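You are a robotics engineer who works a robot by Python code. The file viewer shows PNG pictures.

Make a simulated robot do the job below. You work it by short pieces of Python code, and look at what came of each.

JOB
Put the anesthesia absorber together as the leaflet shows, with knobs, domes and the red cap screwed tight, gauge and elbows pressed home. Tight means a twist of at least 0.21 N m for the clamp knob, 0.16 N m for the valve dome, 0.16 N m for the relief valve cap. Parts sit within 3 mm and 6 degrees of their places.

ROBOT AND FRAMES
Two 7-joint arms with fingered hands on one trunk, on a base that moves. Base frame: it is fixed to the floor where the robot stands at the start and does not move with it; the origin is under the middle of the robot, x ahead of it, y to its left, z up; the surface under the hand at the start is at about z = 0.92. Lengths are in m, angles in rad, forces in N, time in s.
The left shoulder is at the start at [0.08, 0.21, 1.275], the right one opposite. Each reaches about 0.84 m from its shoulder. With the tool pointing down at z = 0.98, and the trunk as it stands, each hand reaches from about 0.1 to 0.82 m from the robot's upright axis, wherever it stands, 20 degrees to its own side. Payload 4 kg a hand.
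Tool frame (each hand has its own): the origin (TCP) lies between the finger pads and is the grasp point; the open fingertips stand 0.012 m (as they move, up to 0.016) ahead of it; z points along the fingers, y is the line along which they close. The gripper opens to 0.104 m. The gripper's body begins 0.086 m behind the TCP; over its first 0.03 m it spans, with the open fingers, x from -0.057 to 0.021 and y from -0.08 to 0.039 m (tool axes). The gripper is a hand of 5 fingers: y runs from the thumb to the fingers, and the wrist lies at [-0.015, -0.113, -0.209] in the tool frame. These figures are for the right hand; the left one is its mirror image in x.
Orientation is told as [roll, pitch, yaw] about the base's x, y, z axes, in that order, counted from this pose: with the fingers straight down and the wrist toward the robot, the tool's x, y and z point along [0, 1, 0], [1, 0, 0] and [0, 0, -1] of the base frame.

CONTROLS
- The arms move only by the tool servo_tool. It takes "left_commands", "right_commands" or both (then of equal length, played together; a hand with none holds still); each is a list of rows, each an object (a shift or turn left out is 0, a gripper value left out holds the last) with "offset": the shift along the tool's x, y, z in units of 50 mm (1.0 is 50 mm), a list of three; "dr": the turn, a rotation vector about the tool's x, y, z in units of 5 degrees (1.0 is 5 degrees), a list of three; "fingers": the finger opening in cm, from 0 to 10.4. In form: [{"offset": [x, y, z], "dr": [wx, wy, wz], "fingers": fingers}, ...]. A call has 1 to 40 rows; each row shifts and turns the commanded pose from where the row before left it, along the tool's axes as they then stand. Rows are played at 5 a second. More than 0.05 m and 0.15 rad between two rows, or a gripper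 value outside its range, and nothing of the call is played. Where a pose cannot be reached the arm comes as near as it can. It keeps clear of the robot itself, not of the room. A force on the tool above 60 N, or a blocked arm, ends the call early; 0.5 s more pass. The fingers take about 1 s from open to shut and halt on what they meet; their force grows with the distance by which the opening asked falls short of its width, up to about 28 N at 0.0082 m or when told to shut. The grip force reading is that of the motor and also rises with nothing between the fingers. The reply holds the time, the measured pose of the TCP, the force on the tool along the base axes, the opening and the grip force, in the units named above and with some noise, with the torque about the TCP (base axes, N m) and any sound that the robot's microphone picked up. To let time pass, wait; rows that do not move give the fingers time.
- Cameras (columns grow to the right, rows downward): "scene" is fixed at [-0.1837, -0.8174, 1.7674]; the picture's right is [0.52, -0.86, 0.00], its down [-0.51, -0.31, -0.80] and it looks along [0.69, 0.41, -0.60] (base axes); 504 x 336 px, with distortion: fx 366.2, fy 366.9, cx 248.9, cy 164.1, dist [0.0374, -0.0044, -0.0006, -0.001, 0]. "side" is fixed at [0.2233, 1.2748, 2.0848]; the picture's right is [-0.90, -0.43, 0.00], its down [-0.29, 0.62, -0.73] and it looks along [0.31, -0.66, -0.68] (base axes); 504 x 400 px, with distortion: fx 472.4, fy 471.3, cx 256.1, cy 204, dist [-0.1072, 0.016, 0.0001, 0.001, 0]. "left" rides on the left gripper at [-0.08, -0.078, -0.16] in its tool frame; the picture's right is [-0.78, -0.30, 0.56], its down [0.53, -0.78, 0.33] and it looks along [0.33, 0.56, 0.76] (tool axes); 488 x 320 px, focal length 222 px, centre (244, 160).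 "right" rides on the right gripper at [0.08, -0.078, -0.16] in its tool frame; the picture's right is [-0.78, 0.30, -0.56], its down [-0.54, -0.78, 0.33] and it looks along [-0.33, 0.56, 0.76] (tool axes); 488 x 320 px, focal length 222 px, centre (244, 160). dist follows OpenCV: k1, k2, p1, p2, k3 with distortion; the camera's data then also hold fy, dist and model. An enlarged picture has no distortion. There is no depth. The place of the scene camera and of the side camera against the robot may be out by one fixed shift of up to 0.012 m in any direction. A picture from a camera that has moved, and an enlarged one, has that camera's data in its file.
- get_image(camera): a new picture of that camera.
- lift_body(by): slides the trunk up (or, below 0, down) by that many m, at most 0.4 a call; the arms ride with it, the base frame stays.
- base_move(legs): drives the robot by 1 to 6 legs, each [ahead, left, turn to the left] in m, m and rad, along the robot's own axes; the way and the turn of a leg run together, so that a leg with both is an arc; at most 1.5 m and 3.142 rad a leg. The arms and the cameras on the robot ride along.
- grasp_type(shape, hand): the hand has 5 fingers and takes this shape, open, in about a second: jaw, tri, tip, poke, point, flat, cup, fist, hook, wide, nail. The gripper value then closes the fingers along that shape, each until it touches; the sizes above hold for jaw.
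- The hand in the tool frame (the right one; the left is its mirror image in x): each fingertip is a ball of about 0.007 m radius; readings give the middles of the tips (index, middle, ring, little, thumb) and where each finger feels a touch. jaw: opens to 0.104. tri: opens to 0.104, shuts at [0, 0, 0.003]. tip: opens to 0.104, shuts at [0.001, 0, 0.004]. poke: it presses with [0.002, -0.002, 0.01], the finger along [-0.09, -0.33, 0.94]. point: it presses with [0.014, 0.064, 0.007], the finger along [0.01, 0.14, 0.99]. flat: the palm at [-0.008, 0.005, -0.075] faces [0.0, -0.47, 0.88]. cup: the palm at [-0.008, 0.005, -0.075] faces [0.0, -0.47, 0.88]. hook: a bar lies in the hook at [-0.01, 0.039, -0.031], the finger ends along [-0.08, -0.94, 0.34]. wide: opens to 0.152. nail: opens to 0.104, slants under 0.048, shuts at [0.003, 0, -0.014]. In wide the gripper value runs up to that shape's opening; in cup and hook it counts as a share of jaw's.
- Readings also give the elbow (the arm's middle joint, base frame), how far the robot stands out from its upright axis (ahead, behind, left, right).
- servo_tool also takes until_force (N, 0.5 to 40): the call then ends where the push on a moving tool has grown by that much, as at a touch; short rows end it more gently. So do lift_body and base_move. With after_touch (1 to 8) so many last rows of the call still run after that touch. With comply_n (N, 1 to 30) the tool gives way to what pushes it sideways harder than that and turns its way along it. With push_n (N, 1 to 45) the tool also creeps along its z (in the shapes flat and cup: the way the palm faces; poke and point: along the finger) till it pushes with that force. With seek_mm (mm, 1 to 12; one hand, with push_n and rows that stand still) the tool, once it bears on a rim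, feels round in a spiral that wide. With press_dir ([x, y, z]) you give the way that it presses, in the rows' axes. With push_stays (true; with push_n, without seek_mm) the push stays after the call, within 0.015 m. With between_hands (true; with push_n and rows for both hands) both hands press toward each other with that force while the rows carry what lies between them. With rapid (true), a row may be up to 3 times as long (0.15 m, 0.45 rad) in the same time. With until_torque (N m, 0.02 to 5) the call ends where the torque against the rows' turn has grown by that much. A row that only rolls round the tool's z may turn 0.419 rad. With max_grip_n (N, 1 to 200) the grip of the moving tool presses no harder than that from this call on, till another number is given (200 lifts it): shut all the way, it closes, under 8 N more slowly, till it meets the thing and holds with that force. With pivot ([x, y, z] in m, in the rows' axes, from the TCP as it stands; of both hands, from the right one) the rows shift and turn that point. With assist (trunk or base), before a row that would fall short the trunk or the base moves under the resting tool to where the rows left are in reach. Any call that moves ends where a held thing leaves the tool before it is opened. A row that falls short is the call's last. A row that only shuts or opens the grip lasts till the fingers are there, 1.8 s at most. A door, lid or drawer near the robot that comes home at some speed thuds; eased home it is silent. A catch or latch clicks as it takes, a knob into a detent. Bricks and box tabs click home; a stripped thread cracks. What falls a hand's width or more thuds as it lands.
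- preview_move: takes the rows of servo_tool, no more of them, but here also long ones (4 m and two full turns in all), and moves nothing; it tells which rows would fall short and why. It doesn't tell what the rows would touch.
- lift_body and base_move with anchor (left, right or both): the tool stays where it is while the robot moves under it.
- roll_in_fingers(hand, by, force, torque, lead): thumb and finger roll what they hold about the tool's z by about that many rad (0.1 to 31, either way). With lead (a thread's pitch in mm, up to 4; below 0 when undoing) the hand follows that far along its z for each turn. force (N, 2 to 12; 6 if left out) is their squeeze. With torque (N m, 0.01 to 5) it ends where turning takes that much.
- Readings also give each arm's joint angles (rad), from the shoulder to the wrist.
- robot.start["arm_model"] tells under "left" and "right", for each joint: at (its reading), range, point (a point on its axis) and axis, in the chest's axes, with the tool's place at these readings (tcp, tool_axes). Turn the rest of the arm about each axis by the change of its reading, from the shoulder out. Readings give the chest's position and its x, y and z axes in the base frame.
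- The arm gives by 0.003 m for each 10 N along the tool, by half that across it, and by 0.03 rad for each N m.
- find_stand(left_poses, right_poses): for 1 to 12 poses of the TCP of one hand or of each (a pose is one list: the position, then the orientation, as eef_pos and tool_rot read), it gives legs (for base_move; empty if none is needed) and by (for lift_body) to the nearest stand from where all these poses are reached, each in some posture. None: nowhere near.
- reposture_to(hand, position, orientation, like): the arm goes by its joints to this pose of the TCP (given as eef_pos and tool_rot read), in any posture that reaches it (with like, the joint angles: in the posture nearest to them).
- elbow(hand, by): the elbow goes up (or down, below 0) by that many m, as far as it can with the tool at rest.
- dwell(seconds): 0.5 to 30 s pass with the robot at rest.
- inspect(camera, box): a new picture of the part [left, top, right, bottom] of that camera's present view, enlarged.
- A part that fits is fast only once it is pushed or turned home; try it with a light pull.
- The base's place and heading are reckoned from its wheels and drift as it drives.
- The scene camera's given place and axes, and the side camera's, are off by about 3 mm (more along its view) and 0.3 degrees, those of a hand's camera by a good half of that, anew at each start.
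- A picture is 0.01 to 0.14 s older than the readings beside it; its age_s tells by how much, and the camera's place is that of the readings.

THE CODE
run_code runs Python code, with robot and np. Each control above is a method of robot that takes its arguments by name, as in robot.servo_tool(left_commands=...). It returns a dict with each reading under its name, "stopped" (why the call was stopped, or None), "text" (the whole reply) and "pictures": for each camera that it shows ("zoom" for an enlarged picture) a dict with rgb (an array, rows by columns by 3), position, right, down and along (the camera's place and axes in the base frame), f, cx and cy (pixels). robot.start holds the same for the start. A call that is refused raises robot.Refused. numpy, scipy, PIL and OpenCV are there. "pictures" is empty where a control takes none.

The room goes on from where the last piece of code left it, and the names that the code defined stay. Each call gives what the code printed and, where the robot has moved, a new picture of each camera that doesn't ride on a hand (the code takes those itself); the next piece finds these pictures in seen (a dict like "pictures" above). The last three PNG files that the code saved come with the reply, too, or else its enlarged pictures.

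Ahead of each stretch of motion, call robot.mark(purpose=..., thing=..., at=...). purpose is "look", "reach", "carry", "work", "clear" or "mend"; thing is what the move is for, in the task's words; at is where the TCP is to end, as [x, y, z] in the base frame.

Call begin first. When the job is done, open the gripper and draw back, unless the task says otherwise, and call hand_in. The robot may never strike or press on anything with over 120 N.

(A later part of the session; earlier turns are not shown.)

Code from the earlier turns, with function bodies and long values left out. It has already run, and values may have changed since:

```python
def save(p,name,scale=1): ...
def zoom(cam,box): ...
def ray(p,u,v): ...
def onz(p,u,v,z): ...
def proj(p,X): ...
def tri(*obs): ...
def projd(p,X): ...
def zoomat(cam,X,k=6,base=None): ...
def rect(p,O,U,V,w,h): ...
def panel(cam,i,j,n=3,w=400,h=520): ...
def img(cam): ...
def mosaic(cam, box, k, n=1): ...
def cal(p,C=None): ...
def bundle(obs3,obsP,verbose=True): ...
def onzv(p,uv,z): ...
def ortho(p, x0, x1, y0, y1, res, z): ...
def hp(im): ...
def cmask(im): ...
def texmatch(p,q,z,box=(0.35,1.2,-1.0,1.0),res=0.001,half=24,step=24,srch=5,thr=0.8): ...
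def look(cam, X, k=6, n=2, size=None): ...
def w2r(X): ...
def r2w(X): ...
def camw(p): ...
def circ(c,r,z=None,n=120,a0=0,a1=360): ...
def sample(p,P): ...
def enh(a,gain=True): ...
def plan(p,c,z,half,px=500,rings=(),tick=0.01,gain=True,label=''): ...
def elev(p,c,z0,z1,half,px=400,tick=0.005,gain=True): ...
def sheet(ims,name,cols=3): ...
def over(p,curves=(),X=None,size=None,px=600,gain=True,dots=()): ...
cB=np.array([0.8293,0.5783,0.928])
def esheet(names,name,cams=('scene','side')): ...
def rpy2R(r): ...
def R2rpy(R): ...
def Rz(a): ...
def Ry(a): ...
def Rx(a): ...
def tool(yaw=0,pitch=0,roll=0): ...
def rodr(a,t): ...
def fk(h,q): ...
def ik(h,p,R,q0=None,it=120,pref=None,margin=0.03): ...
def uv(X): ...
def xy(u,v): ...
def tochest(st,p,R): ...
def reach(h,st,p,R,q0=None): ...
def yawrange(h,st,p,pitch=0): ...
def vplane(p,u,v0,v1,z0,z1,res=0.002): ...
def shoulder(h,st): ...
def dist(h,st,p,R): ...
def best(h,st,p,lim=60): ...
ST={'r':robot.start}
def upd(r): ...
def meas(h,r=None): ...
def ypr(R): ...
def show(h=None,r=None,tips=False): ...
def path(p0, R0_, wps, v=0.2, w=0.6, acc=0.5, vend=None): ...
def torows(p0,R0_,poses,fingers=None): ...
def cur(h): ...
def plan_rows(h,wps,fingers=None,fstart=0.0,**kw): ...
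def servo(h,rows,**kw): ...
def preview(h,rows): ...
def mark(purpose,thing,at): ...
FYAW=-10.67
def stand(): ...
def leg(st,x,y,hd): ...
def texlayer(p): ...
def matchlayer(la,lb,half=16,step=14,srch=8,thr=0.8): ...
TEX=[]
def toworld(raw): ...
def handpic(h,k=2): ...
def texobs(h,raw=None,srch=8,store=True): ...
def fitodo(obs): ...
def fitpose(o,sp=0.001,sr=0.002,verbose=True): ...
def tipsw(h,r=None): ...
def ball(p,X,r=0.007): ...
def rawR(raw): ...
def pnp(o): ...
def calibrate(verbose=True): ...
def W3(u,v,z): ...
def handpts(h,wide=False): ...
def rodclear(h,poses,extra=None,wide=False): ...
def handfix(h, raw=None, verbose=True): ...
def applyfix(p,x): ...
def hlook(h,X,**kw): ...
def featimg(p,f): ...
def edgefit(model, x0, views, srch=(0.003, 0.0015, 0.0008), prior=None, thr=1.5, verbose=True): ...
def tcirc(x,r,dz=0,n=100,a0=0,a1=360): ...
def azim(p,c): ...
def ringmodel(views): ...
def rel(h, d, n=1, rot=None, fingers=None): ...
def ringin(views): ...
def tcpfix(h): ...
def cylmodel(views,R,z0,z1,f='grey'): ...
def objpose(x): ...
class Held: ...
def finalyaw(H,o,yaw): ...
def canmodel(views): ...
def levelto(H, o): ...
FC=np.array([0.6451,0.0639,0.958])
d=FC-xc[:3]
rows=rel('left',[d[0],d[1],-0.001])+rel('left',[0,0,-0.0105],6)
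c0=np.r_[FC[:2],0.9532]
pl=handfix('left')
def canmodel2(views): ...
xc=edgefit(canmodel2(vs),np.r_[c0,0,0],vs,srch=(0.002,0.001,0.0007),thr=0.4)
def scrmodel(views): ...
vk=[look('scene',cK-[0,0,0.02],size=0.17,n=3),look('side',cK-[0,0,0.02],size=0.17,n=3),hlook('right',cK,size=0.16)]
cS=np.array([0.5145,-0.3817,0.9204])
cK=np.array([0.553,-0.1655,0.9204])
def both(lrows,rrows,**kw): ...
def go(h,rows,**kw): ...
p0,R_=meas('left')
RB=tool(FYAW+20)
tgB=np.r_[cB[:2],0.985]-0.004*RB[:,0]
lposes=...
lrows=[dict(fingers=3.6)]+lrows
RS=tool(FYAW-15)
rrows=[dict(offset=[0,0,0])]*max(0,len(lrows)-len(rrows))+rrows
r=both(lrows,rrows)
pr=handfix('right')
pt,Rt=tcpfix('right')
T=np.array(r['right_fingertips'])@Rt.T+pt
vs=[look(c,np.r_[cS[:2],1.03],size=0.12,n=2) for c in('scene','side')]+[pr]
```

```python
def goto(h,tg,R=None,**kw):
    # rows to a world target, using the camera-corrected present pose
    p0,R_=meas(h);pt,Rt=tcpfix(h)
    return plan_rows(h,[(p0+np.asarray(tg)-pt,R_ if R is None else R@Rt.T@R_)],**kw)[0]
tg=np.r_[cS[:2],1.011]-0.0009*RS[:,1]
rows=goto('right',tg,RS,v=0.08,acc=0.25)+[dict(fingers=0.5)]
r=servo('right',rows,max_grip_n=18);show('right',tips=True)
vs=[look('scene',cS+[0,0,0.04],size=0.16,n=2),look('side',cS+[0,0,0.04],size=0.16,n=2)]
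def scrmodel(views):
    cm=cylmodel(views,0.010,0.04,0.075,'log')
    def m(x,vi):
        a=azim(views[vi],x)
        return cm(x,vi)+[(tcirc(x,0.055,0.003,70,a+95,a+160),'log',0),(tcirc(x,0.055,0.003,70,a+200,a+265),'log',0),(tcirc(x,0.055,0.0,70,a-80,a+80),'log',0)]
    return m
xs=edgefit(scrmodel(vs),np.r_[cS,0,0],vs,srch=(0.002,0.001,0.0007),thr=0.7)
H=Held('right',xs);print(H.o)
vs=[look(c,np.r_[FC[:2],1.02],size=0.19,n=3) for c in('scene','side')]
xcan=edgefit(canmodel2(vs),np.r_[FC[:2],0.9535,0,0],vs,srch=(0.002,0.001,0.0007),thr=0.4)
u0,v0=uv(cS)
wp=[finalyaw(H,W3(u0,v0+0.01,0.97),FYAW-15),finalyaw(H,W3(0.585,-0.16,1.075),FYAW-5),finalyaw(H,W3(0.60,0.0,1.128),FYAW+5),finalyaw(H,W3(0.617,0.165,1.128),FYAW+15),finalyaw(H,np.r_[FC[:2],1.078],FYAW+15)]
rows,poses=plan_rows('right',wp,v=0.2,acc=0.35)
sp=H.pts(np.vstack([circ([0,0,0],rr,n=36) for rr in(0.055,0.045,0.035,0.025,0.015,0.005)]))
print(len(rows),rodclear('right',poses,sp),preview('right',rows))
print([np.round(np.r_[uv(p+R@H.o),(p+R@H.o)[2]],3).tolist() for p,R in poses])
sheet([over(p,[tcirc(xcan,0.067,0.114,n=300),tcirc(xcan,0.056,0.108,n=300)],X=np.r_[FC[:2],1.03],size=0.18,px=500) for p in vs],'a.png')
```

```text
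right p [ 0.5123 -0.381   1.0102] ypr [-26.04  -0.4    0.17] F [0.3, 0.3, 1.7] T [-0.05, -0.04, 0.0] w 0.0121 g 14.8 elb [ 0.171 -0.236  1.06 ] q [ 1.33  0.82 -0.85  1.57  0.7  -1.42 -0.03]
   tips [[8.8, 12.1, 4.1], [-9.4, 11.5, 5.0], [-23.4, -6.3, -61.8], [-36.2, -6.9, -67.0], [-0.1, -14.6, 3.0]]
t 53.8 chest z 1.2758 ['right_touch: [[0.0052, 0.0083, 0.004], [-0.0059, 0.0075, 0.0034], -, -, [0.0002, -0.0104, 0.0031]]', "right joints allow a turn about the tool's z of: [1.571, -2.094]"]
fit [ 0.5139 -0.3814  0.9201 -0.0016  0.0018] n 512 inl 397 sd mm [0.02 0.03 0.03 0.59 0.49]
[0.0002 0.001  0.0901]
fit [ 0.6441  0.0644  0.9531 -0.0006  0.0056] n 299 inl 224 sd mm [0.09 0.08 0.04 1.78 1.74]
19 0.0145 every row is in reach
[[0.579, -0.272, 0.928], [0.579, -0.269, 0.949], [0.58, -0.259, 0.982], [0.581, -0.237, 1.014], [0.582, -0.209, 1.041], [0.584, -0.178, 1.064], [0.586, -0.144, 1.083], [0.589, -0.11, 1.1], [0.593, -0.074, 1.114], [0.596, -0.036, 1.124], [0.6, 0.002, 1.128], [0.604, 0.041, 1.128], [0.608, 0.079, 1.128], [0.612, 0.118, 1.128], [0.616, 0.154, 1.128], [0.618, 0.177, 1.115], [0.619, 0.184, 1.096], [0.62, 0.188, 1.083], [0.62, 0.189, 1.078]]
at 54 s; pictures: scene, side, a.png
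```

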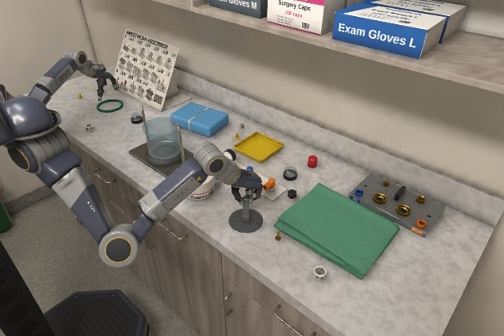

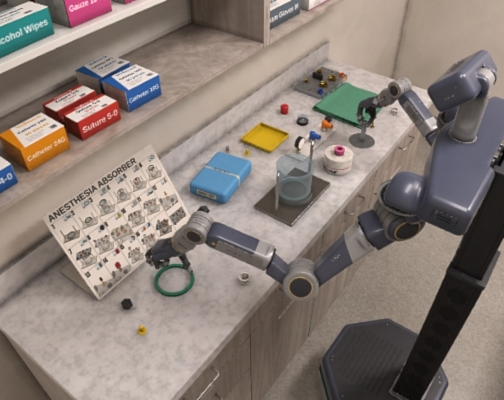

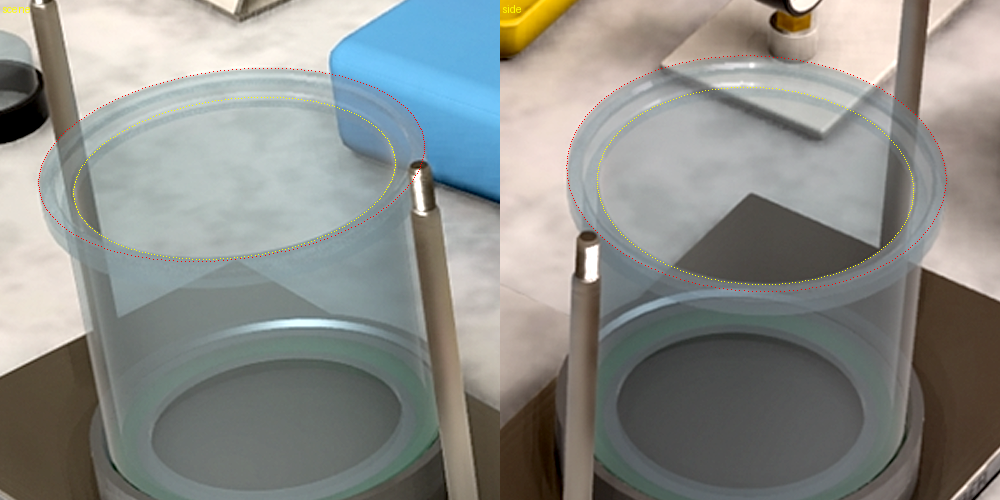

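```python
CAN=np.array([0.6445,0.0644,0.9533])
mark('carry','perforated screen',np.r_[CAN[:2],1.047])
r=servo('right',rows);show('right',tips=True)
c0=np.r_[FC[:2],1.078]
pr=handfix('right')
vs=[look(c,c0+[0,0,0.02],size=0.17,n=3) for c in('scene','side')]+[pr]
xs=edgefit(scrmodel(vs),np.r_[c0,0,0],vs,srch=(0.004,0.002,0.001,0.0007),thr=0.7)
sheet([over(p,[tcirc(xs,0.055,0.003,n=300),tcirc(CAN,0.067,0.114,n=300)],X=c0+[0,0,0.02],size=0.19,px=600) for p in vs],'a.png')
```

```text
right p [0.6436 0.0659 1.1675] ypr [ 4.62 -0.06  0.4 ] F [0.3, 0.5, -1.2] T [0.02, 0.01, -0.04] w 0.0119 g 17.9 elb [ 0.411 -0.198  1.238] q [ 0.39  1.47 -1.1   1.66  0.99 -1.62  0.83]
   tips [[9.3, 10.4, 3.6], [-9.4, 11.5, 5.0], [-24.9, -3.8, -66.0], [-36.7, -4.2, -69.7], [-1.6, -14.7, 1.7]]
t 58.1 chest z 1.2781 ['right_touch: [[0.0062, 0.008, 0.0033], [-0.0057, 0.0086, 0.0043], -, -, [-0.0025, -0.0095, 0.0026]]', "right joints allow a turn about the tool's z of: [1.745, -2.094]"]
right n 267 map-minus-seen mm [ 0.22 -1.52] mad [0.17 0.23] at [0.82 0.26]
right cam shift mm [ 0.33 -0.79 -0.09] rot mrad [-1.59 -0.14  0.07] res 0.18
fit [0.6432 0.0672 1.0786 0.0164 0.0302] n 489 inl 404 sd mm [0.03 0.04 0.04 0.78 0.74]
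at 58 s; pictures: scene, side, a.png
```

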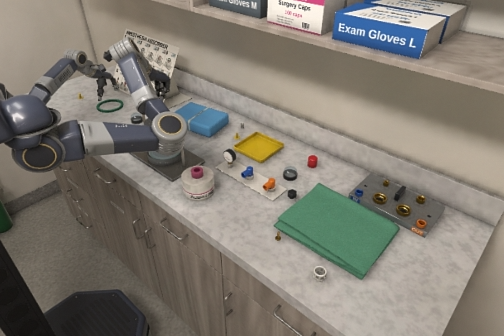

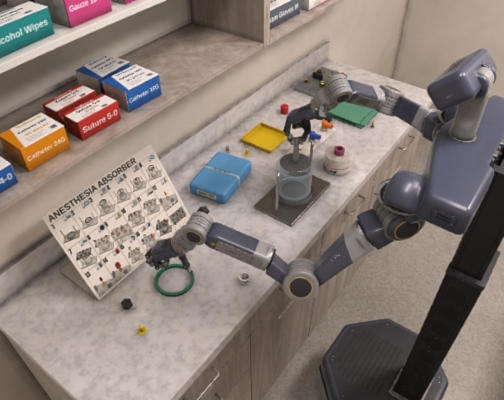

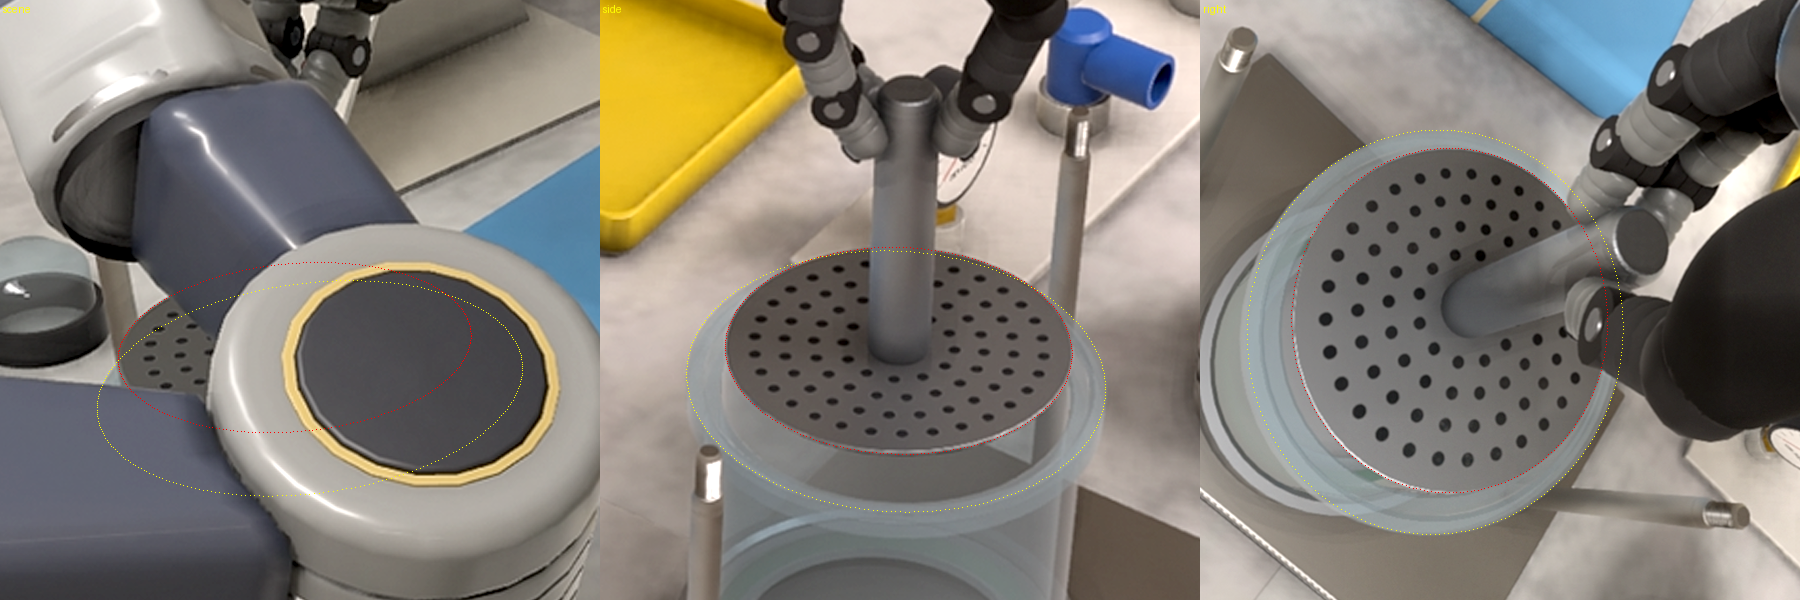

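```python
H=Held('right',xs)
p1,R1=levelto(H,np.r_[CAN[:2],1.071])
p0,R_=meas('right')
poses=path(p0,R_,[(p1,R1)],v=0.025,acc=0.2,w=0.1)+[(p1-[0,0,0.005*k],R1) for k in range(1,5)]
r=servo('right',torows(p0,R_,poses),until_force=3);show('right')
c0=np.r_[CAN[:2],1.051]
pr=handfix('right')
vs=[look('side',c0+[0,0,0.02],size=0.17,n=3),pr]
xs=edgefit(scrmodel(vs),np.r_[c0,0,0],vs,srch=(0.002,0.001,0.0007),thr=0.7)
sheet([over(p,[tcirc(xs,0.055,0.003,n=300),tcirc(CAN,0.067,0.114,n=300)],X=c0+[0,0,0.02],size=0.19,px=500) for p in vs],'a.png')
```

```text
right p [0.6426 0.0639 1.1409] ypr [ 4.56 -1.66 -0.57] F [0.1, -0.2, -1.6] T [0.04, 0.0, 0.0] w 0.0115 g 18.4 elb [ 0.402 -0.206  1.223] q [ 0.42  1.4  -1.16  1.72  0.9  -1.58  0.85]
t 60.5 chest z 1.2779 ['right_touch: [[0.0055, 0.008, 0.0044], [-0.0044, 0.0081, 0.004], -, -, [-0.0002, -0.0095, 0.0017]]', "right joints allow a turn about the tool's z of: [2.094, -2.269]"]
right n 225 map-minus-seen mm [ 0.54 -2.32] mad [0.22 0.23] at [0.82 0.25]
right cam shift mm [ 1.11 -2.15 -0.22] rot mrad [ 0.14  0.85 -0.43] res 0.21
fit [0.6444 0.0634 1.0502 0.0082 0.0038] n 443 inl 388 sd mm [0.03 0.04 0.07 0.98 0.85]
at 61 s; pictures: scene, side, a.png
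```

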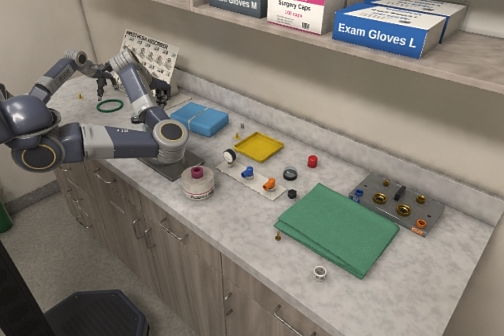

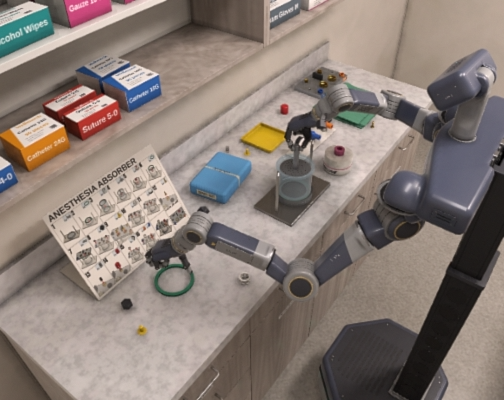

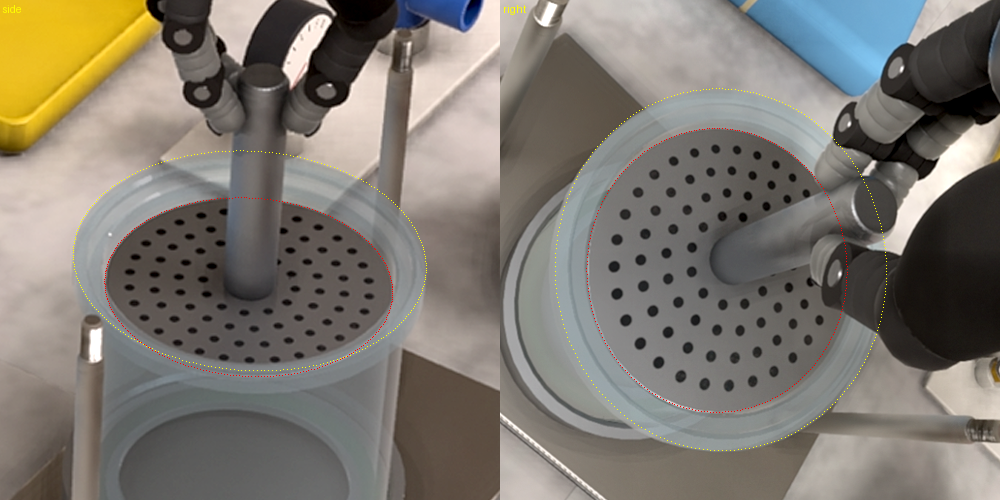

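```python
p0,R_=meas('right')
rows,_=plan_rows('right',[(p0+[0,0.0007,-0.087],R_)],v=0.07,acc=0.2)
r=go('right',rows);show('right')
r=servo('right',rel('right',[0,0,-0.009],4),until_force=3);show('right')
pr=handfix('right');print(tcpfix('right')[0])
c0=np.r_[CAN[:2],0.9565]
vs=[look('side',c0+[0,0,0.05],size=0.19,n=3),pr]
xs=edgefit(scrmodel(vs),np.r_[c0,0,0],vs,srch=(0.002,0.001,0.0007),thr=0.7)
sheet([over(p,[tcirc(xs,0.055,0.003,n=300),tcirc(CAN,0.067,0.114,n=300)],X=c0+[0,0,0.05],size=0.2,px=500) for p in vs],'a.png')
```

```text
right p [0.6435 0.0625 1.0544] ypr [ 4.56 -1.66 -0.46] F [-0.4, 0.2, -1.3] T [0.0, -0.01, 0.05] w 0.0114 g 17.7 elb [ 0.384 -0.213  1.174] q [ 0.47  1.24 -1.34  1.74  0.74 -1.42  0.88]
t 62.6 chest z 1.2749 ['right_touch: [[0.0065, 0.0085, 0.0032], [-0.0053, 0.0091, 0.0037], -, -, [0.0, -0.0088, 0.0018]]', "right joints allow a turn about the tool's z of: [2.618, -2.793]"]
right p [0.6429 0.0648 1.0455] ypr [ 4.73 -1.78 -0.46] F [0.5, 1.4, 1.0] T [-0.01, -0.03, 0.0] w 0.0114 g 18.1 elb [ 0.382 -0.214  1.171] q [ 0.48  1.22 -1.35  1.74  0.72 -1.41  0.89]
t 63.9 chest z 1.2749 ['right_touch: [[0.0062, 0.0078, 0.0042], [-0.0055, 0.0084, 0.0057], -, -, [0.0003, -0.0082, 0.0022]]', "right joints allow a turn about the tool's z of: [2.618, -2.793]"]
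right n 99 map-minus-seen mm [ 0.15 -2.01] mad [0.18 0.26] at [0.81 0.25]
right cam shift mm [ 0.9  -1.41 -1.22] rot mrad [-1.21 -1.1   0.96] res 0.14
[0.644  0.0633 1.0445]
fit [ 0.645   0.0634  0.9563  0.0011 -0.0009] n 346 inl 284 sd mm [0.05 0.06 0.1  1.4  1.19]
at 64 s; pictures: scene, side, a.png
```

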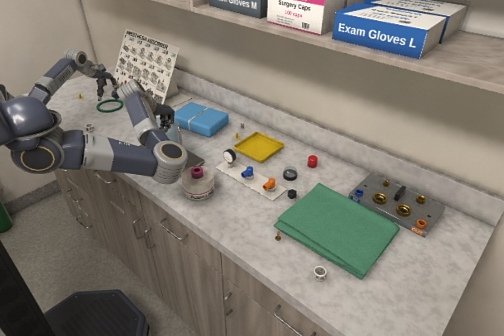

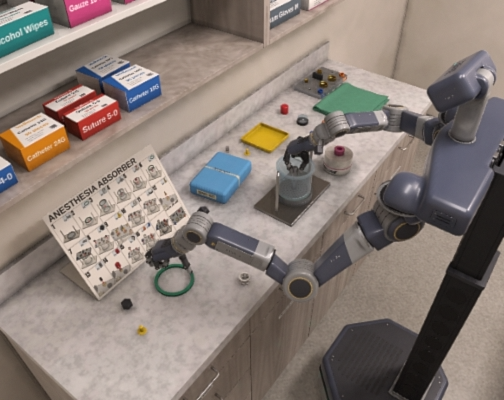

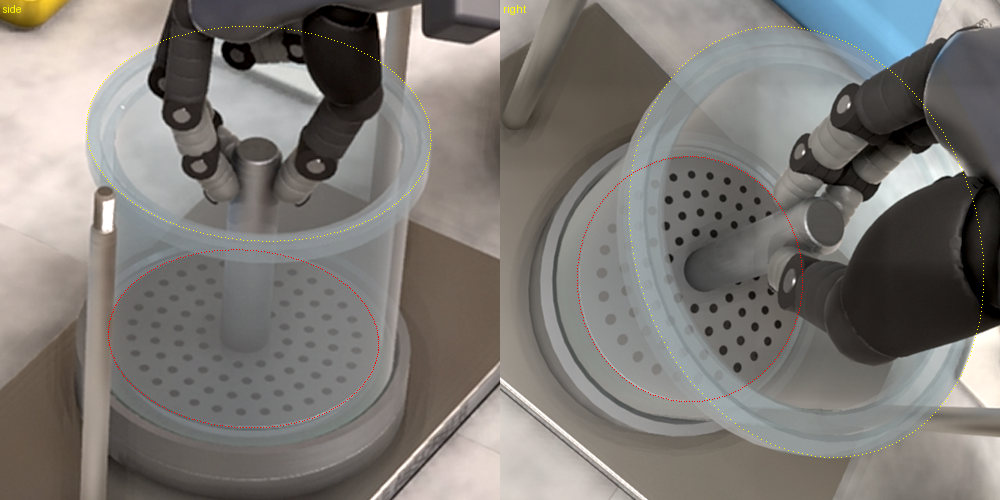

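```python
p0,R_=meas('right');RK=tool(FYAW+0)
mark('reach','soda lime cartridge',np.r_[cK[:2],1.005])
rows,poses=plan_rows('right',[(p0+[0,0,0.045],R_),(p0+[-0.012,-0.03,0.092],tool(FYAW+12)),(W3(0.59,0.0,1.135),tool(FYAW+4)),(np.r_[cK[:2],1.075],RK),(np.r_[cK[:2],1.035],RK)],v=0.18,acc=0.35,fingers=6.0,fstart=0.45)
rows=[dict(fingers=3.6)]+rows
c=rodclear('right',poses);print(c);assert c>0.01
r=go('right',rows);show('right',tips=True)
pr=handfix('right');pt,Rt=tcpfix('right');print(pt)
def cartmodel(views):
    def m(x,vi):
        a=azim(views[vi],x)
        return [(tcirc(x,0.02,0.092,40,a+100,a+260),'red',0),(tcirc(x,0.02,0.07,40,a-70,a+70),'red',0),(tcirc(x,0.011,0.092,40),'log',0),(tcirc(x,0.0545,0.07,60,a+100,a+260),'log',0),(tcirc(x,0.0545,0.0,60,a-70,a+70),'log',0)]+cylmodel(views,0.0545,0.005,0.065,'log')(x,vi)
    return m
vs=[look(c,cK+[0,0,0.05],size=0.17,n=2) for c in('scene','side')]+[pr]
xk=edgefit(cartmodel(vs),cK,vs,srch=(0.003,0.0015,0.0008),thr=0.5)
T=np.array(r['right_fingertips'])@Rt.T+pt
sheet([over(p,[tcirc(xk,0.02,0.092),tcirc(xk,0.0545,0.07,200),tcirc(xk,0.0545,0.0,200)]+[ball(p,t) for t in T[[0,1,4]]],X=cK+[0,0,0.07],size=0.18,px=500) for p in vs],'a.png')
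```

```text
0.023
right p [ 0.5504 -0.168   1.0357] ypr [-10.91  -0.17   0.06] F [0.5, 0.4, 0.2] T [-0.01, -0.01, 0.0] w 0.0587 g 0.1 elb [ 0.188 -0.277  1.117] q [ 1.24  1.03 -1.32  1.98  0.79 -1.42  0.53]
   tips [[9.3, 37.3, 4.4], [-7.9, 36.5, 3.1], [-24.7, -7.3, -54.9], [-36.0, -8.2, -62.1], [-0.4, -37.7, 3.1]]
t 68.7 chest z 1.2745 ["right joints allow a turn about the tool's z of: [2.269, -3.491]"]
right n 162 map-minus-seen mm [ 1.94 -1.32] mad [0.35 0.24] at [ 0.86 -0.3 ]
right cam shift mm [ 1.07 -1.08  0.48] rot mrad [-0.54  0.32  0.96] res 0.08
[ 0.5515 -0.1691  1.0362]
fit [ 0.5532 -0.1657  0.9205] n 817 inl 580 sd mm [0.03 0.02 0.03]
at 69 s; pictures: scene, side, a.png
```

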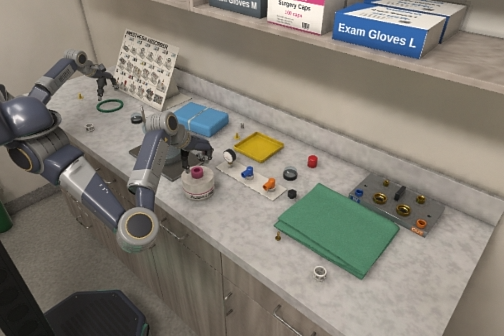

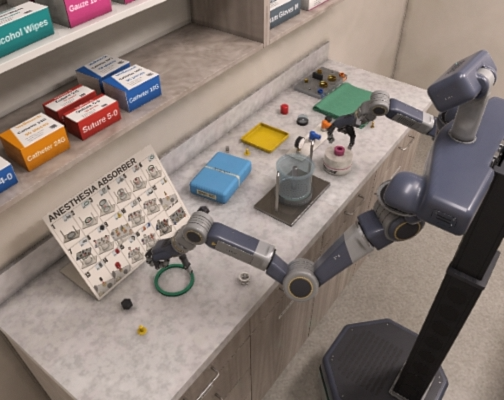

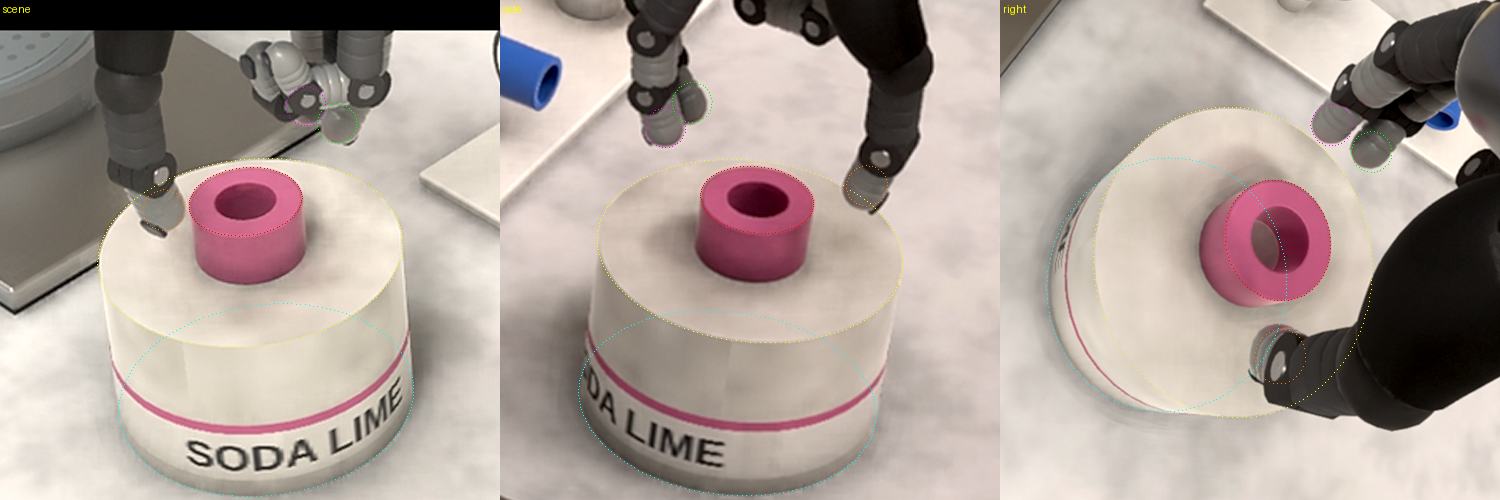

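```python
cK=xk.copy()
tg=np.r_[cK[:2],1.0045]-0.0005*RK[:,1]
rows=goto('right',tg,RK,v=0.08,acc=0.25)+[dict(fingers=2.5)]
r=servo('right',rows,max_grip_n=200);show('right',tips=True)
mark('carry','soda lime cartridge',np.r_[CAN[:2],1.044])
r=servo('right',rel('right',[0,0,0.004])+rel('right',[0,0,0.012],2));show('right',tips=True)
c0=cK+[0,0,0.015]
pr=handfix('right')
vs=[look(c,c0+[0,0,0.05],size=0.17,n=2) for c in('scene','side')]+[pr]
xk=edgefit(cartmodel(vs),np.r_[c0,0,0],vs,srch=(0.003,0.0015,0.0008),thr=0.5)
H=Held('right',xk);print(H.o)
sheet([over(p,[tcirc(xk,0.02,0.092),tcirc(xk,0.0545,0.07,200),tcirc(xk,0.0545,0.0,200)],X=c0+[0,0,0.06],size=0.18,px=400) for p in vs],'a.png')
```

```text
right p [ 0.5533 -0.1636  1.003 ] ypr [-10.8    0.34  -0.34] F [-0.8, 0.5, -0.1] T [0.04, -0.01, 0.04] w 0.0284 g 21.5 elb [ 0.183 -0.267  1.099] q [ 1.26  0.96 -1.4   1.96  0.71 -1.36  0.52]
   tips [[9.7, 20.8, 3.9], [-10.3, 22.5, 3.7], [-24.2, -6.3, -60.9], [-37.1, -7.4, -66.2], [0.0, -23.6, 2.6]]
t 71.3 chest z 1.2745 ['right_touch: [[0.0069, 0.0179, 0.0041], [-0.0082, 0.0188, 0.0044], -, -, [0.0006, -0.0205, 0.0033]]', "right joints allow a turn about the tool's z of: [2.269, -3.491]"]
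right p [ 0.554  -0.1638  1.0185] ypr [-10.91   0.34  -0.34] F [0.0, 0.3, -5.9] T [-0.04, 0.01, -0.01] w 0.0299 g 17.2 elb [ 0.188 -0.274  1.11 ] q [ 1.24  0.99 -1.35  1.97  0.74 -1.41  0.53]
   tips [[9.5, 21.2, 3.8], [-8.0, 22.3, 3.9], [-24.5, -4.6, -66.5], [-37.2, -6.1, -69.5], [0.2, -25.0, 3.7]]
t 72.9 chest z 1.2747 ['right_touch: [[0.0069, 0.0181, 0.0041], [-0.0071, 0.0182, 0.0038], -, -, [0.0012, -0.0195, 0.0027]]', "right joints allow a turn about the tool's z of: [2.269, -3.491]"]
right n 199 map-minus-seen mm [ 4.27 -2.49] mad [0.39 0.86] at [ 0.87 -0.37]
right cam shift mm [ 1.34 -1.85  0.75] rot mrad [-0.38 -0.84  2.22] res 0.1
fit [ 0.553  -0.1634  0.9357  0.0243  0.0031] n 780 inl 519 sd mm [0.04 0.04 0.03 0.69 0.68]
[ 0.0007 -0.0006  0.0828]
at 73 s; pictures: scene, side, a.png
```

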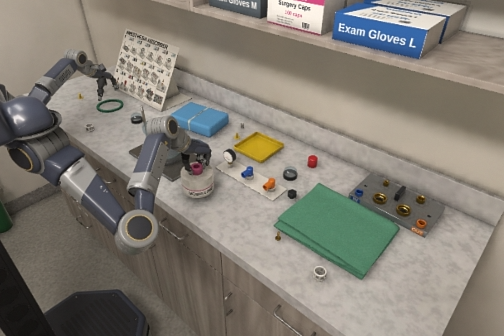

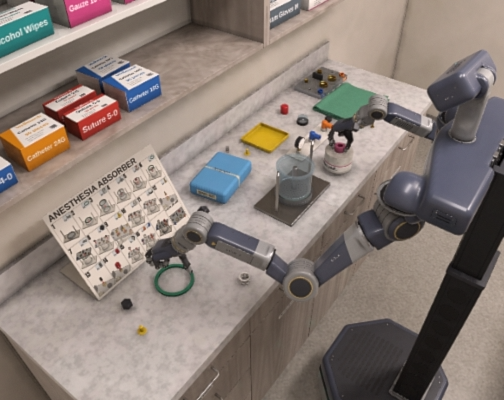

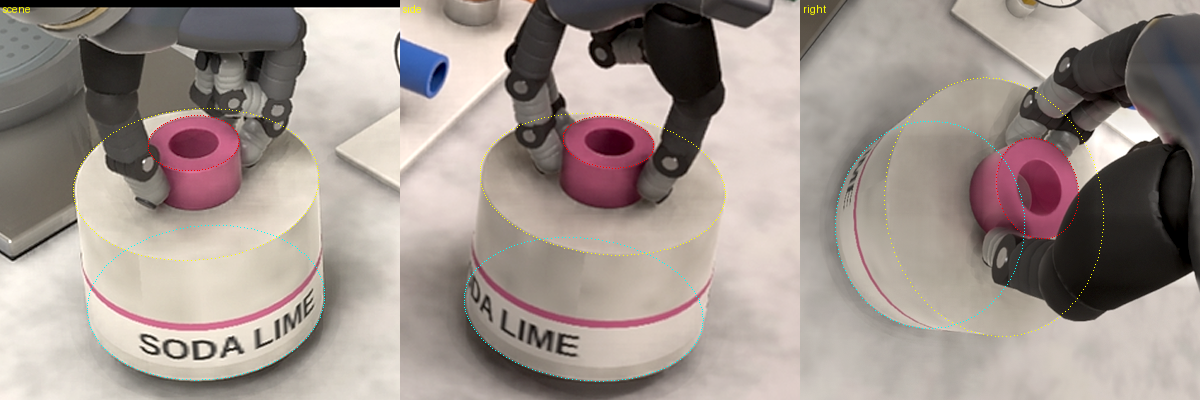

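```python
u0,v0=uv(xk)
wp=[finalyaw(H,W3(u0,v0-0.003,1.02),FYAW),finalyaw(H,W3(0.585,-0.03,1.11),FYAW+3),finalyaw(H,W3(0.597,0.03,1.13),FYAW+7),finalyaw(H,W3(0.617,0.168,1.129),FYAW+15),finalyaw(H,np.r_[CAN[:2],1.076],FYAW+15)]
rows,poses=plan_rows('right',wp,v=0.16,acc=0.25,fingers=0.0)
sp=H.pts(np.vstack([circ([0,0,0],rr,n=36) for rr in(0.055,0.045,0.035,0.025,0.015,0.005)]+[circ([0,0,0.05],0.055,n=36)]))
c=rodclear('right',poses,sp);print(len(rows),c);assert c>0.011
r=go('right',rows);show('right',tips=True)
c0=np.r_[CAN[:2],1.076]
pr=handfix('right')
vs=[look(c,c0+[0,0,0.04],size=0.18,n=3) for c in('scene','side')]+[pr]
xk=edgefit(cartmodel(vs),np.r_[c0,0,0],vs,srch=(0.004,0.002,0.001,0.0007),thr=0.5)
sheet([over(p,[tcirc(xk,0.02,0.092),tcirc(xk,0.0545,0.07,200),tcirc(xk,0.0545,0.0,200),tcirc(CAN,0.067,0.114,n=300)],X=c0+[0,0,0.04],size=0.2,px=600) for p in vs],'a.png')
```

```text
18 0.0162
right p [0.6435 0.0676 1.1608] ypr [ 4.33 -0.4  -1.49] F [0.1, -0.3, -7.3] T [0.01, 0.0, 0.02] w 0.0248 g 28.5 elb [ 0.414 -0.204  1.251] q [ 0.39  1.51 -1.16  1.68  1.   -1.61  0.87]
   tips [[9.5, 21.2, 3.8], [-6.9, 21.8, 4.0], [-24.5, -4.6, -66.5], [-37.2, -6.1, -69.5], [-1.9, -25.3, 3.2]]
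t 77.6 chest z 1.2747 ['right_touch: [[0.0061, 0.0184, 0.0038], [-0.0064, 0.0176, 0.0043], -, -, [-0.0013, -0.0191, 0.0026]]', "right joints allow a turn about the tool's z of: [1.745, -2.269]"]
right n 220 map-minus-seen mm [ 2.88 -2.32] mad [0.16 0.19] at [0.81 0.26]
right cam shift mm [ 1.51 -1.71  0.73] rot mrad [-1.85 -1.63 -0.51] res 0.15
fit [0.6428 0.0656 1.0765 0.01   0.0005] n 601 inl 424 sd mm [0.04 0.05 0.04 0.82 0.73]
at 78 s; pictures: scene, side, a.png
```

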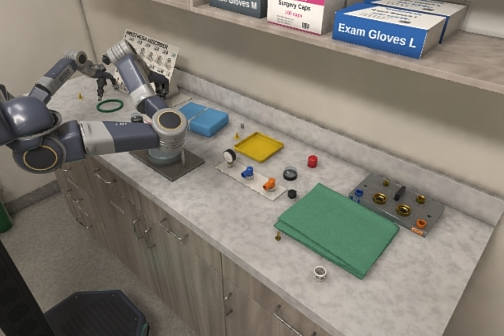

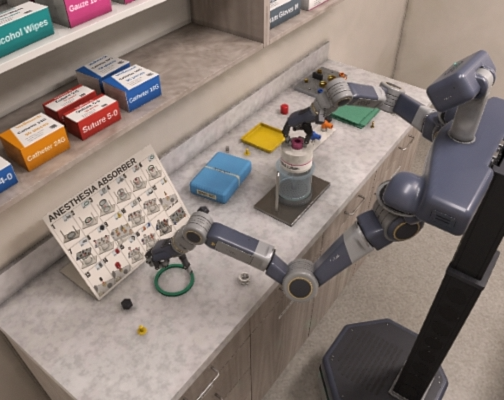

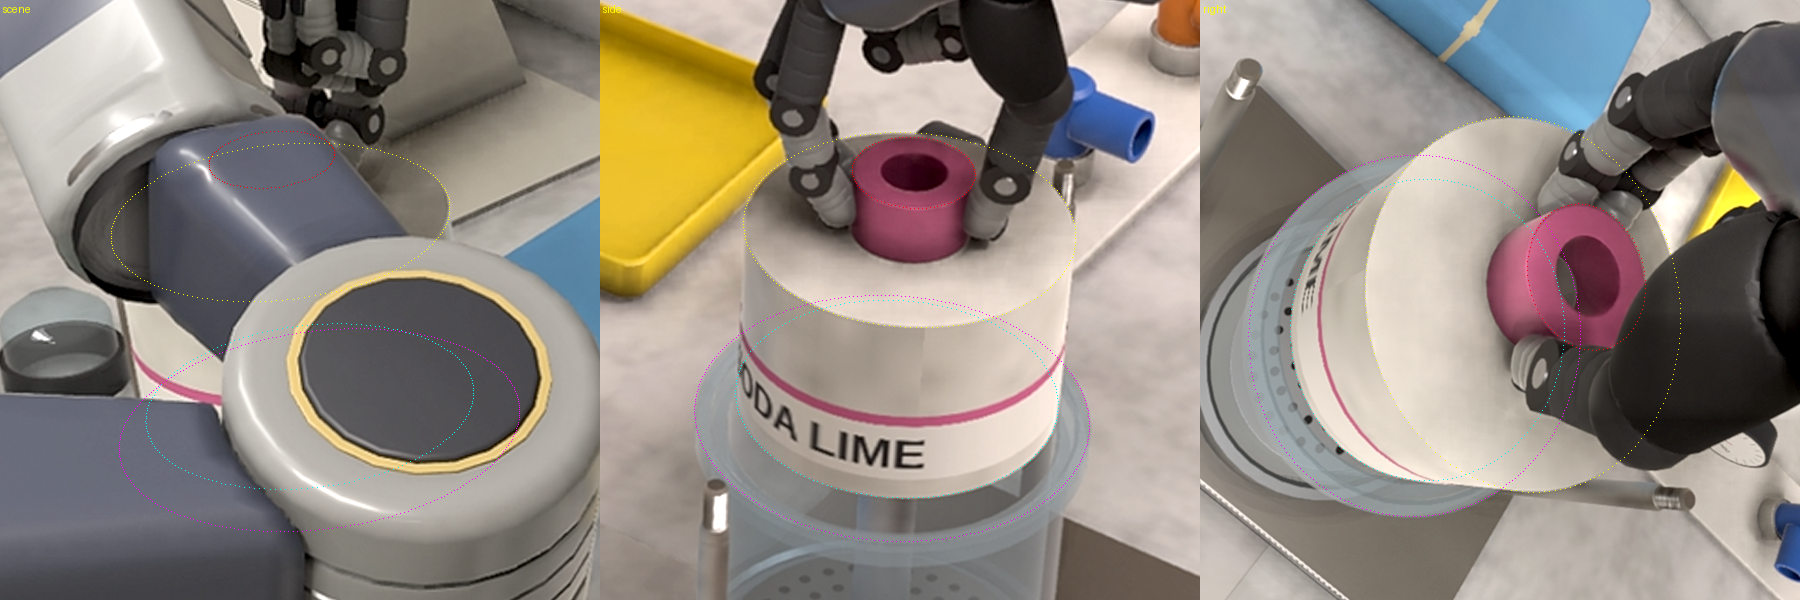

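```python
H=Held('right',xk);TC=np.array([0.6448,0.0638])
p1,R1=levelto(H,np.r_[TC,1.071])
p0,R_=meas('right')
poses=path(p0,R_,[(p1,R1)],v=0.025,acc=0.2,w=0.1)+[(p1-[0,0,0.0045*k],R1) for k in range(1,7)]
r=servo('right',torows(p0,R_,poses),until_force=4);show('right')
c0=np.r_[TC,1.044]
pr=handfix('right')
vs=[look('side',c0+[0,0,0.04],size=0.18,n=3),pr]
xk=edgefit(cartmodel(vs),np.r_[c0,0,0],vs,srch=(0.003,0.001,0.0007),thr=0.5)
sheet([over(p,[tcirc(xk,0.02,0.092),tcirc(xk,0.0545,0.07,200),tcirc(xk,0.0545,0.0,200),tcirc(CAN,0.067,0.114,n=300)],X=c0+[0,0,0.04],size=0.2,px=450) for p in vs],'a.png')
```

```text
right p [0.6453 0.0649 1.1275] ypr [ 4.16 -0.52 -2.06] F [-1.0, -0.1, -6.9] T [0.01, 0.02, -0.01] w 0.0248 g 27.6 elb [ 0.405 -0.205  1.233] q [ 0.41  1.44 -1.23  1.7   0.93 -1.55  0.88]
t 79.6 chest z 1.2782 ['right_touch: [[0.0057, 0.0174, 0.004], [-0.0083, 0.0173, 0.0043], -, -, [-0.001, -0.0202, 0.0033]]', "right joints allow a turn about the tool's z of: [2.094, -2.269]"]
right n 190 map-minus-seen mm [-0.5  -1.36] mad [0.18 0.27] at [0.82 0.25]
right cam shift mm [-0.4  -1.68  0.53] rot mrad [-1.41  0.01  2.84] res 0.17
fit [ 0.6466  0.0623  1.0439  0.0003 -0.0057] n 497 inl 358 sd mm [0.05 0.06 0.05 0.97 0.85]
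at 80 s; pictures: scene, side, a.png
```

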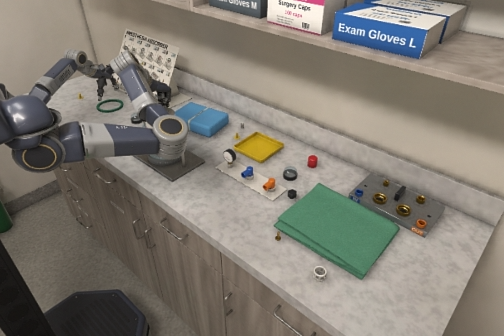

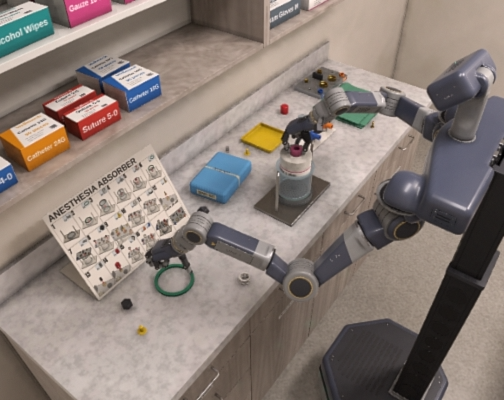

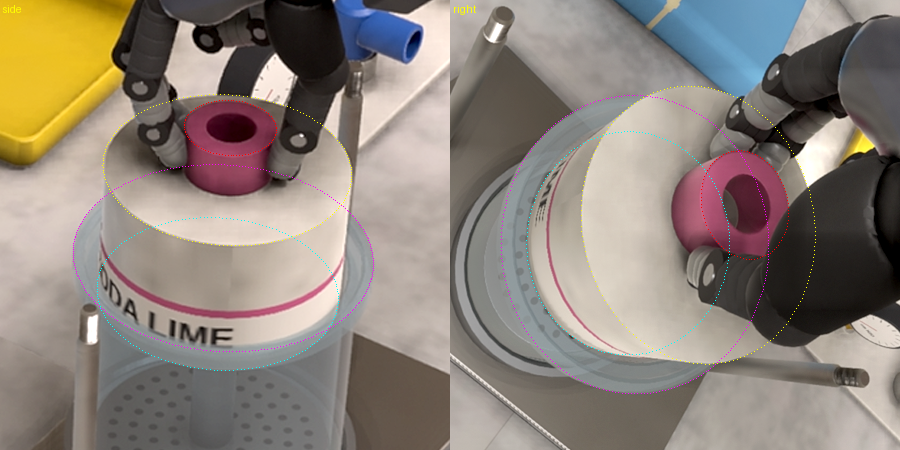

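```python
rows=rel('right',[-0.0012,0.001,-0.01],2)+rel('right',[0,0,-0.078],16)
r=go('right',rows,until_force=8);show('right')
c0=np.r_[TC,0.9595]
pr=handfix('right');print(tcpfix('right')[0])
vs=[look('side',c0+[0,0,0.06],size=0.19,n=3),pr]
xk=edgefit(cartmodel(vs),np.r_[c0,0,0],vs,srch=(0.003,0.001,0.0007),thr=0.5)
sheet([over(p,[tcirc(xk,0.02,0.092),tcirc(xk,0.0545,0.07,200),tcirc(xk,0.0545,0.0,200),tcirc(CAN,0.067,0.114,n=300)],X=c0+[0,0,0.06],size=0.2,px=500) for p in vs],'a.png')
```

```text
STOPPED: stopped in row 18 (right hand): the force on the tool changed by as much as was asked; the commanded pose now lies on the row's line, as far along as the tool got
right p [0.6446 0.066  1.0433] ypr [ 4.21 -0.52 -2.06] F [1.6, 0.1, -4.1] T [-0.02, 0.03, 0.02] w 0.0251 g 28.1 elb [ 0.39  -0.211  1.187] q [ 0.45  1.28 -1.4   1.72  0.76 -1.4   0.93]
t 84.1 chest z 1.2755 ['right_touch: [[0.0064, 0.0174, 0.0037], [-0.0081, 0.0171, 0.0041], -, -, [-0.0004, -0.0202, 0.0028]]', "right joints allow a turn about the tool's z of: [2.618, -2.618]", "stopped in row 18 (right hand): the force on the tool changed by as much as was asked; the commanded pose now lies on the row's line, as far along as the tool got"]
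right n 115 map-minus-seen mm [ 0.56 -0.64] mad [0.17 0.2 ] at [0.79 0.24]
right cam shift mm [ 0.7  -1.14 -0.43] rot mrad [ 0.46 -0.72  1.8 ] res 0.17
[0.6455 0.0651 1.0429]
fit [0.6456 0.0635 0.9589 0.0049 0.0029] n 435 inl 294 sd mm [0.06 0.07 0.06 0.92 0.9 ]
at 84 s; pictures: scene, side, a.png
```

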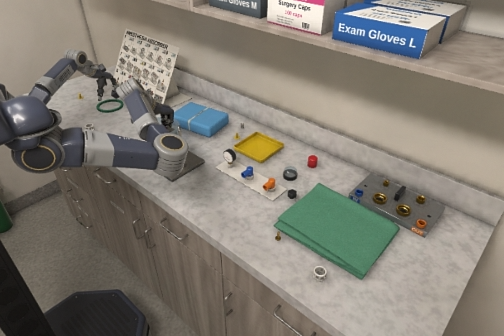

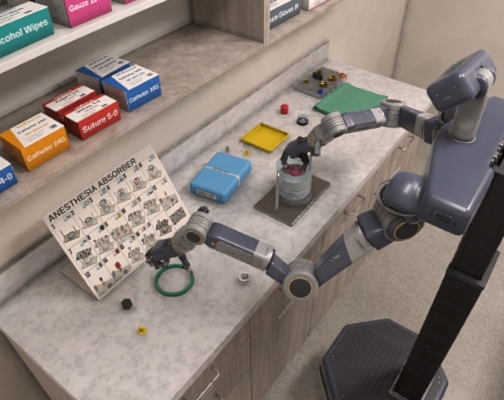

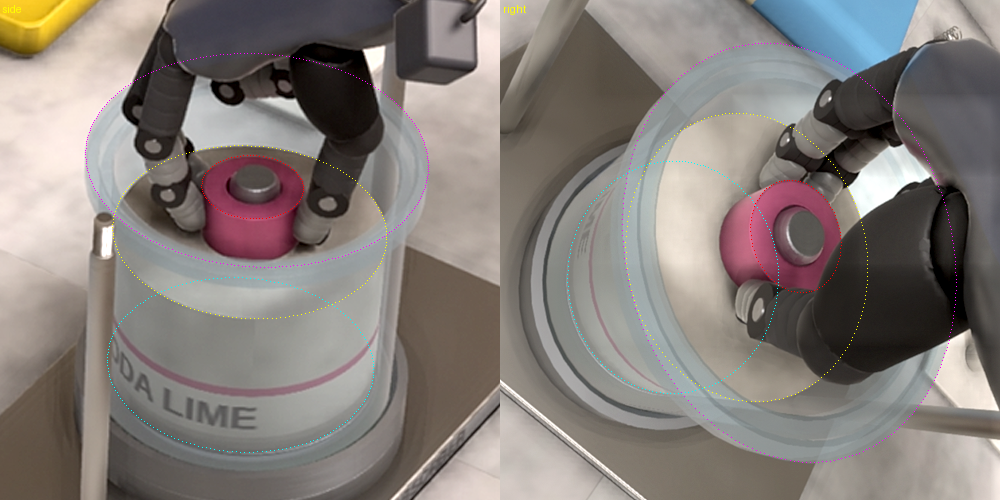

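```python
HC=np.array([0.8326,-0.7664,0.9424]);HYAW=-11.62
def headgrip(c,yaw,tilt,side=90,a=0.012,z=0.018):
    R=Rz(yaw)@Ry(-tilt)@tool(side);return np.asarray(c)+Rz(yaw)@[a,0,z]-0.004*R[:,2],R
qR=np.array(ST['r']['right_joint angles'])
for side,tilt in((90,20),(90,30),(90,40),(-90,20),(-90,30)):
    p,R=headgrip(HC,HYAW,tilt,side)
    for hd in(25,35,45):
        d,v=min((dist('right',(*xy(0.155,v),FYAW+hd,1.275),p,R),v) for v in np.arange(-0.8,0,0.025))
        ok,q,P=reach('right',(*xy(0.155,v),FYAW+hd,1.275),p,R,qR)
        print(side,tilt,hd,round(v,3),round(d,3),ok,np.round(q,2))
    p,R=headgrip([*FC[:2],1.14],FYAW,tilt,side)
    for st in((*xy(0.165,0.25),FYAW,1.275),(*xy(0.12,0.15),FYAW+20,1.275)):
        ok,q,P=reach('right',st,p,R,qR);print('   place',ok,np.round(q,2),np.round(np.r_[uv(P[3]),P[3][2]],2))
save(vs[0],'a.png',0.2)
```

```text
90 20 25 -0.55 0.609 False [ 0.47  1.37 -1.15  0.06  1.85 -1.12 -1.87]
90 20 35 -0.575 0.586 True [ 0.78  1.32 -1.22  0.33  1.83 -1.1  -1.74]
90 20 45 -0.625 0.568 True [ 1.04  1.29 -1.28  0.54  1.8  -1.05 -1.61]
   place True [ 0.75  1.49 -1.17  1.81  1.66 -1.26 -0.64] [ 0.46 -0.17  1.24]
   place True [ 0.93  1.49 -1.17  1.85  1.53 -1.27 -0.43] [ 0.51 -0.19  1.24]
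90 30 25 -0.55 0.578 True [ 0.65  1.28 -1.24  0.43  1.84 -0.93 -1.82]
90 30 35 -0.575 0.554 True [ 0.96  1.25 -1.33  0.66  1.81 -0.88 -1.69]
90 30 45 -0.625 0.536 True [ 1.18  1.25 -1.4   0.8   1.78 -0.83 -1.58]
   place True [ 0.84  1.53 -1.24  1.96  1.54 -1.1  -0.61] [ 0.44 -0.19  1.26]
   place True [ 0.99  1.52 -1.23  1.99  1.38 -1.14 -0.38] [ 0.5  -0.21  1.26]
90 40 25 -0.55 0.551 True [ 0.79  1.22 -1.38  0.69  1.86 -0.7  -1.83]
90 40 35 -0.575 0.528 True [ 1.08  1.22 -1.48  0.87  1.84 -0.64 -1.73]
90 40 45 -0.625 0.51 True [ 1.29  1.25 -1.58  0.98  1.82 -0.57 -1.61]
   place True [ 0.92  1.59 -1.34  2.09  1.38 -0.9  -0.54] [ 0.42 -0.21  1.28]
   place True [ 1.03  1.57 -1.33  2.11  1.17 -1.02 -0.27] [ 0.49 -0.22  1.27]
-90 20 25 -0.325 0.585 True [ 0.59  1.28 -1.06  0.34  0.28 -1.31  1.99]
-90 20 35 -0.35 0.561 True [ 0.9   1.2  -1.08  0.6   0.25 -1.42  2.02]
-90 20 45 -0.375 0.543 True [ 1.16  1.16 -1.12  0.75  0.25 -1.48  2.03]
   place False [ 0.03  2.13 -1.9   1.52  1.73 -1.89  2.97] [0.5  0.02 1.44]
   place False [ 0.14  2.13 -2.02  1.35  1.82 -1.92  2.97] [0.52 0.02 1.44]
-90 30 25 -0.325 0.557 True [ 0.72  1.15 -1.05  0.64  0.12 -1.3   2.16]
-90 30 35 -0.35 0.534 True [ 1.    1.08 -1.08  0.82  0.1  -1.38  2.16]
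-90 30 45 -0.375 0.516 True [ 1.26  1.05 -1.12  0.94  0.11 -1.42  2.17]
   place False [ 0.09  2.03 -1.75  1.56  1.5  -1.98  2.97] [ 0.51 -0.    1.41]
   place False [ 0.12  2.13 -2.03  1.35  1.72 -1.91  2.97] [0.52 0.02 1.44]
at 84 s; pictures: a.png
```

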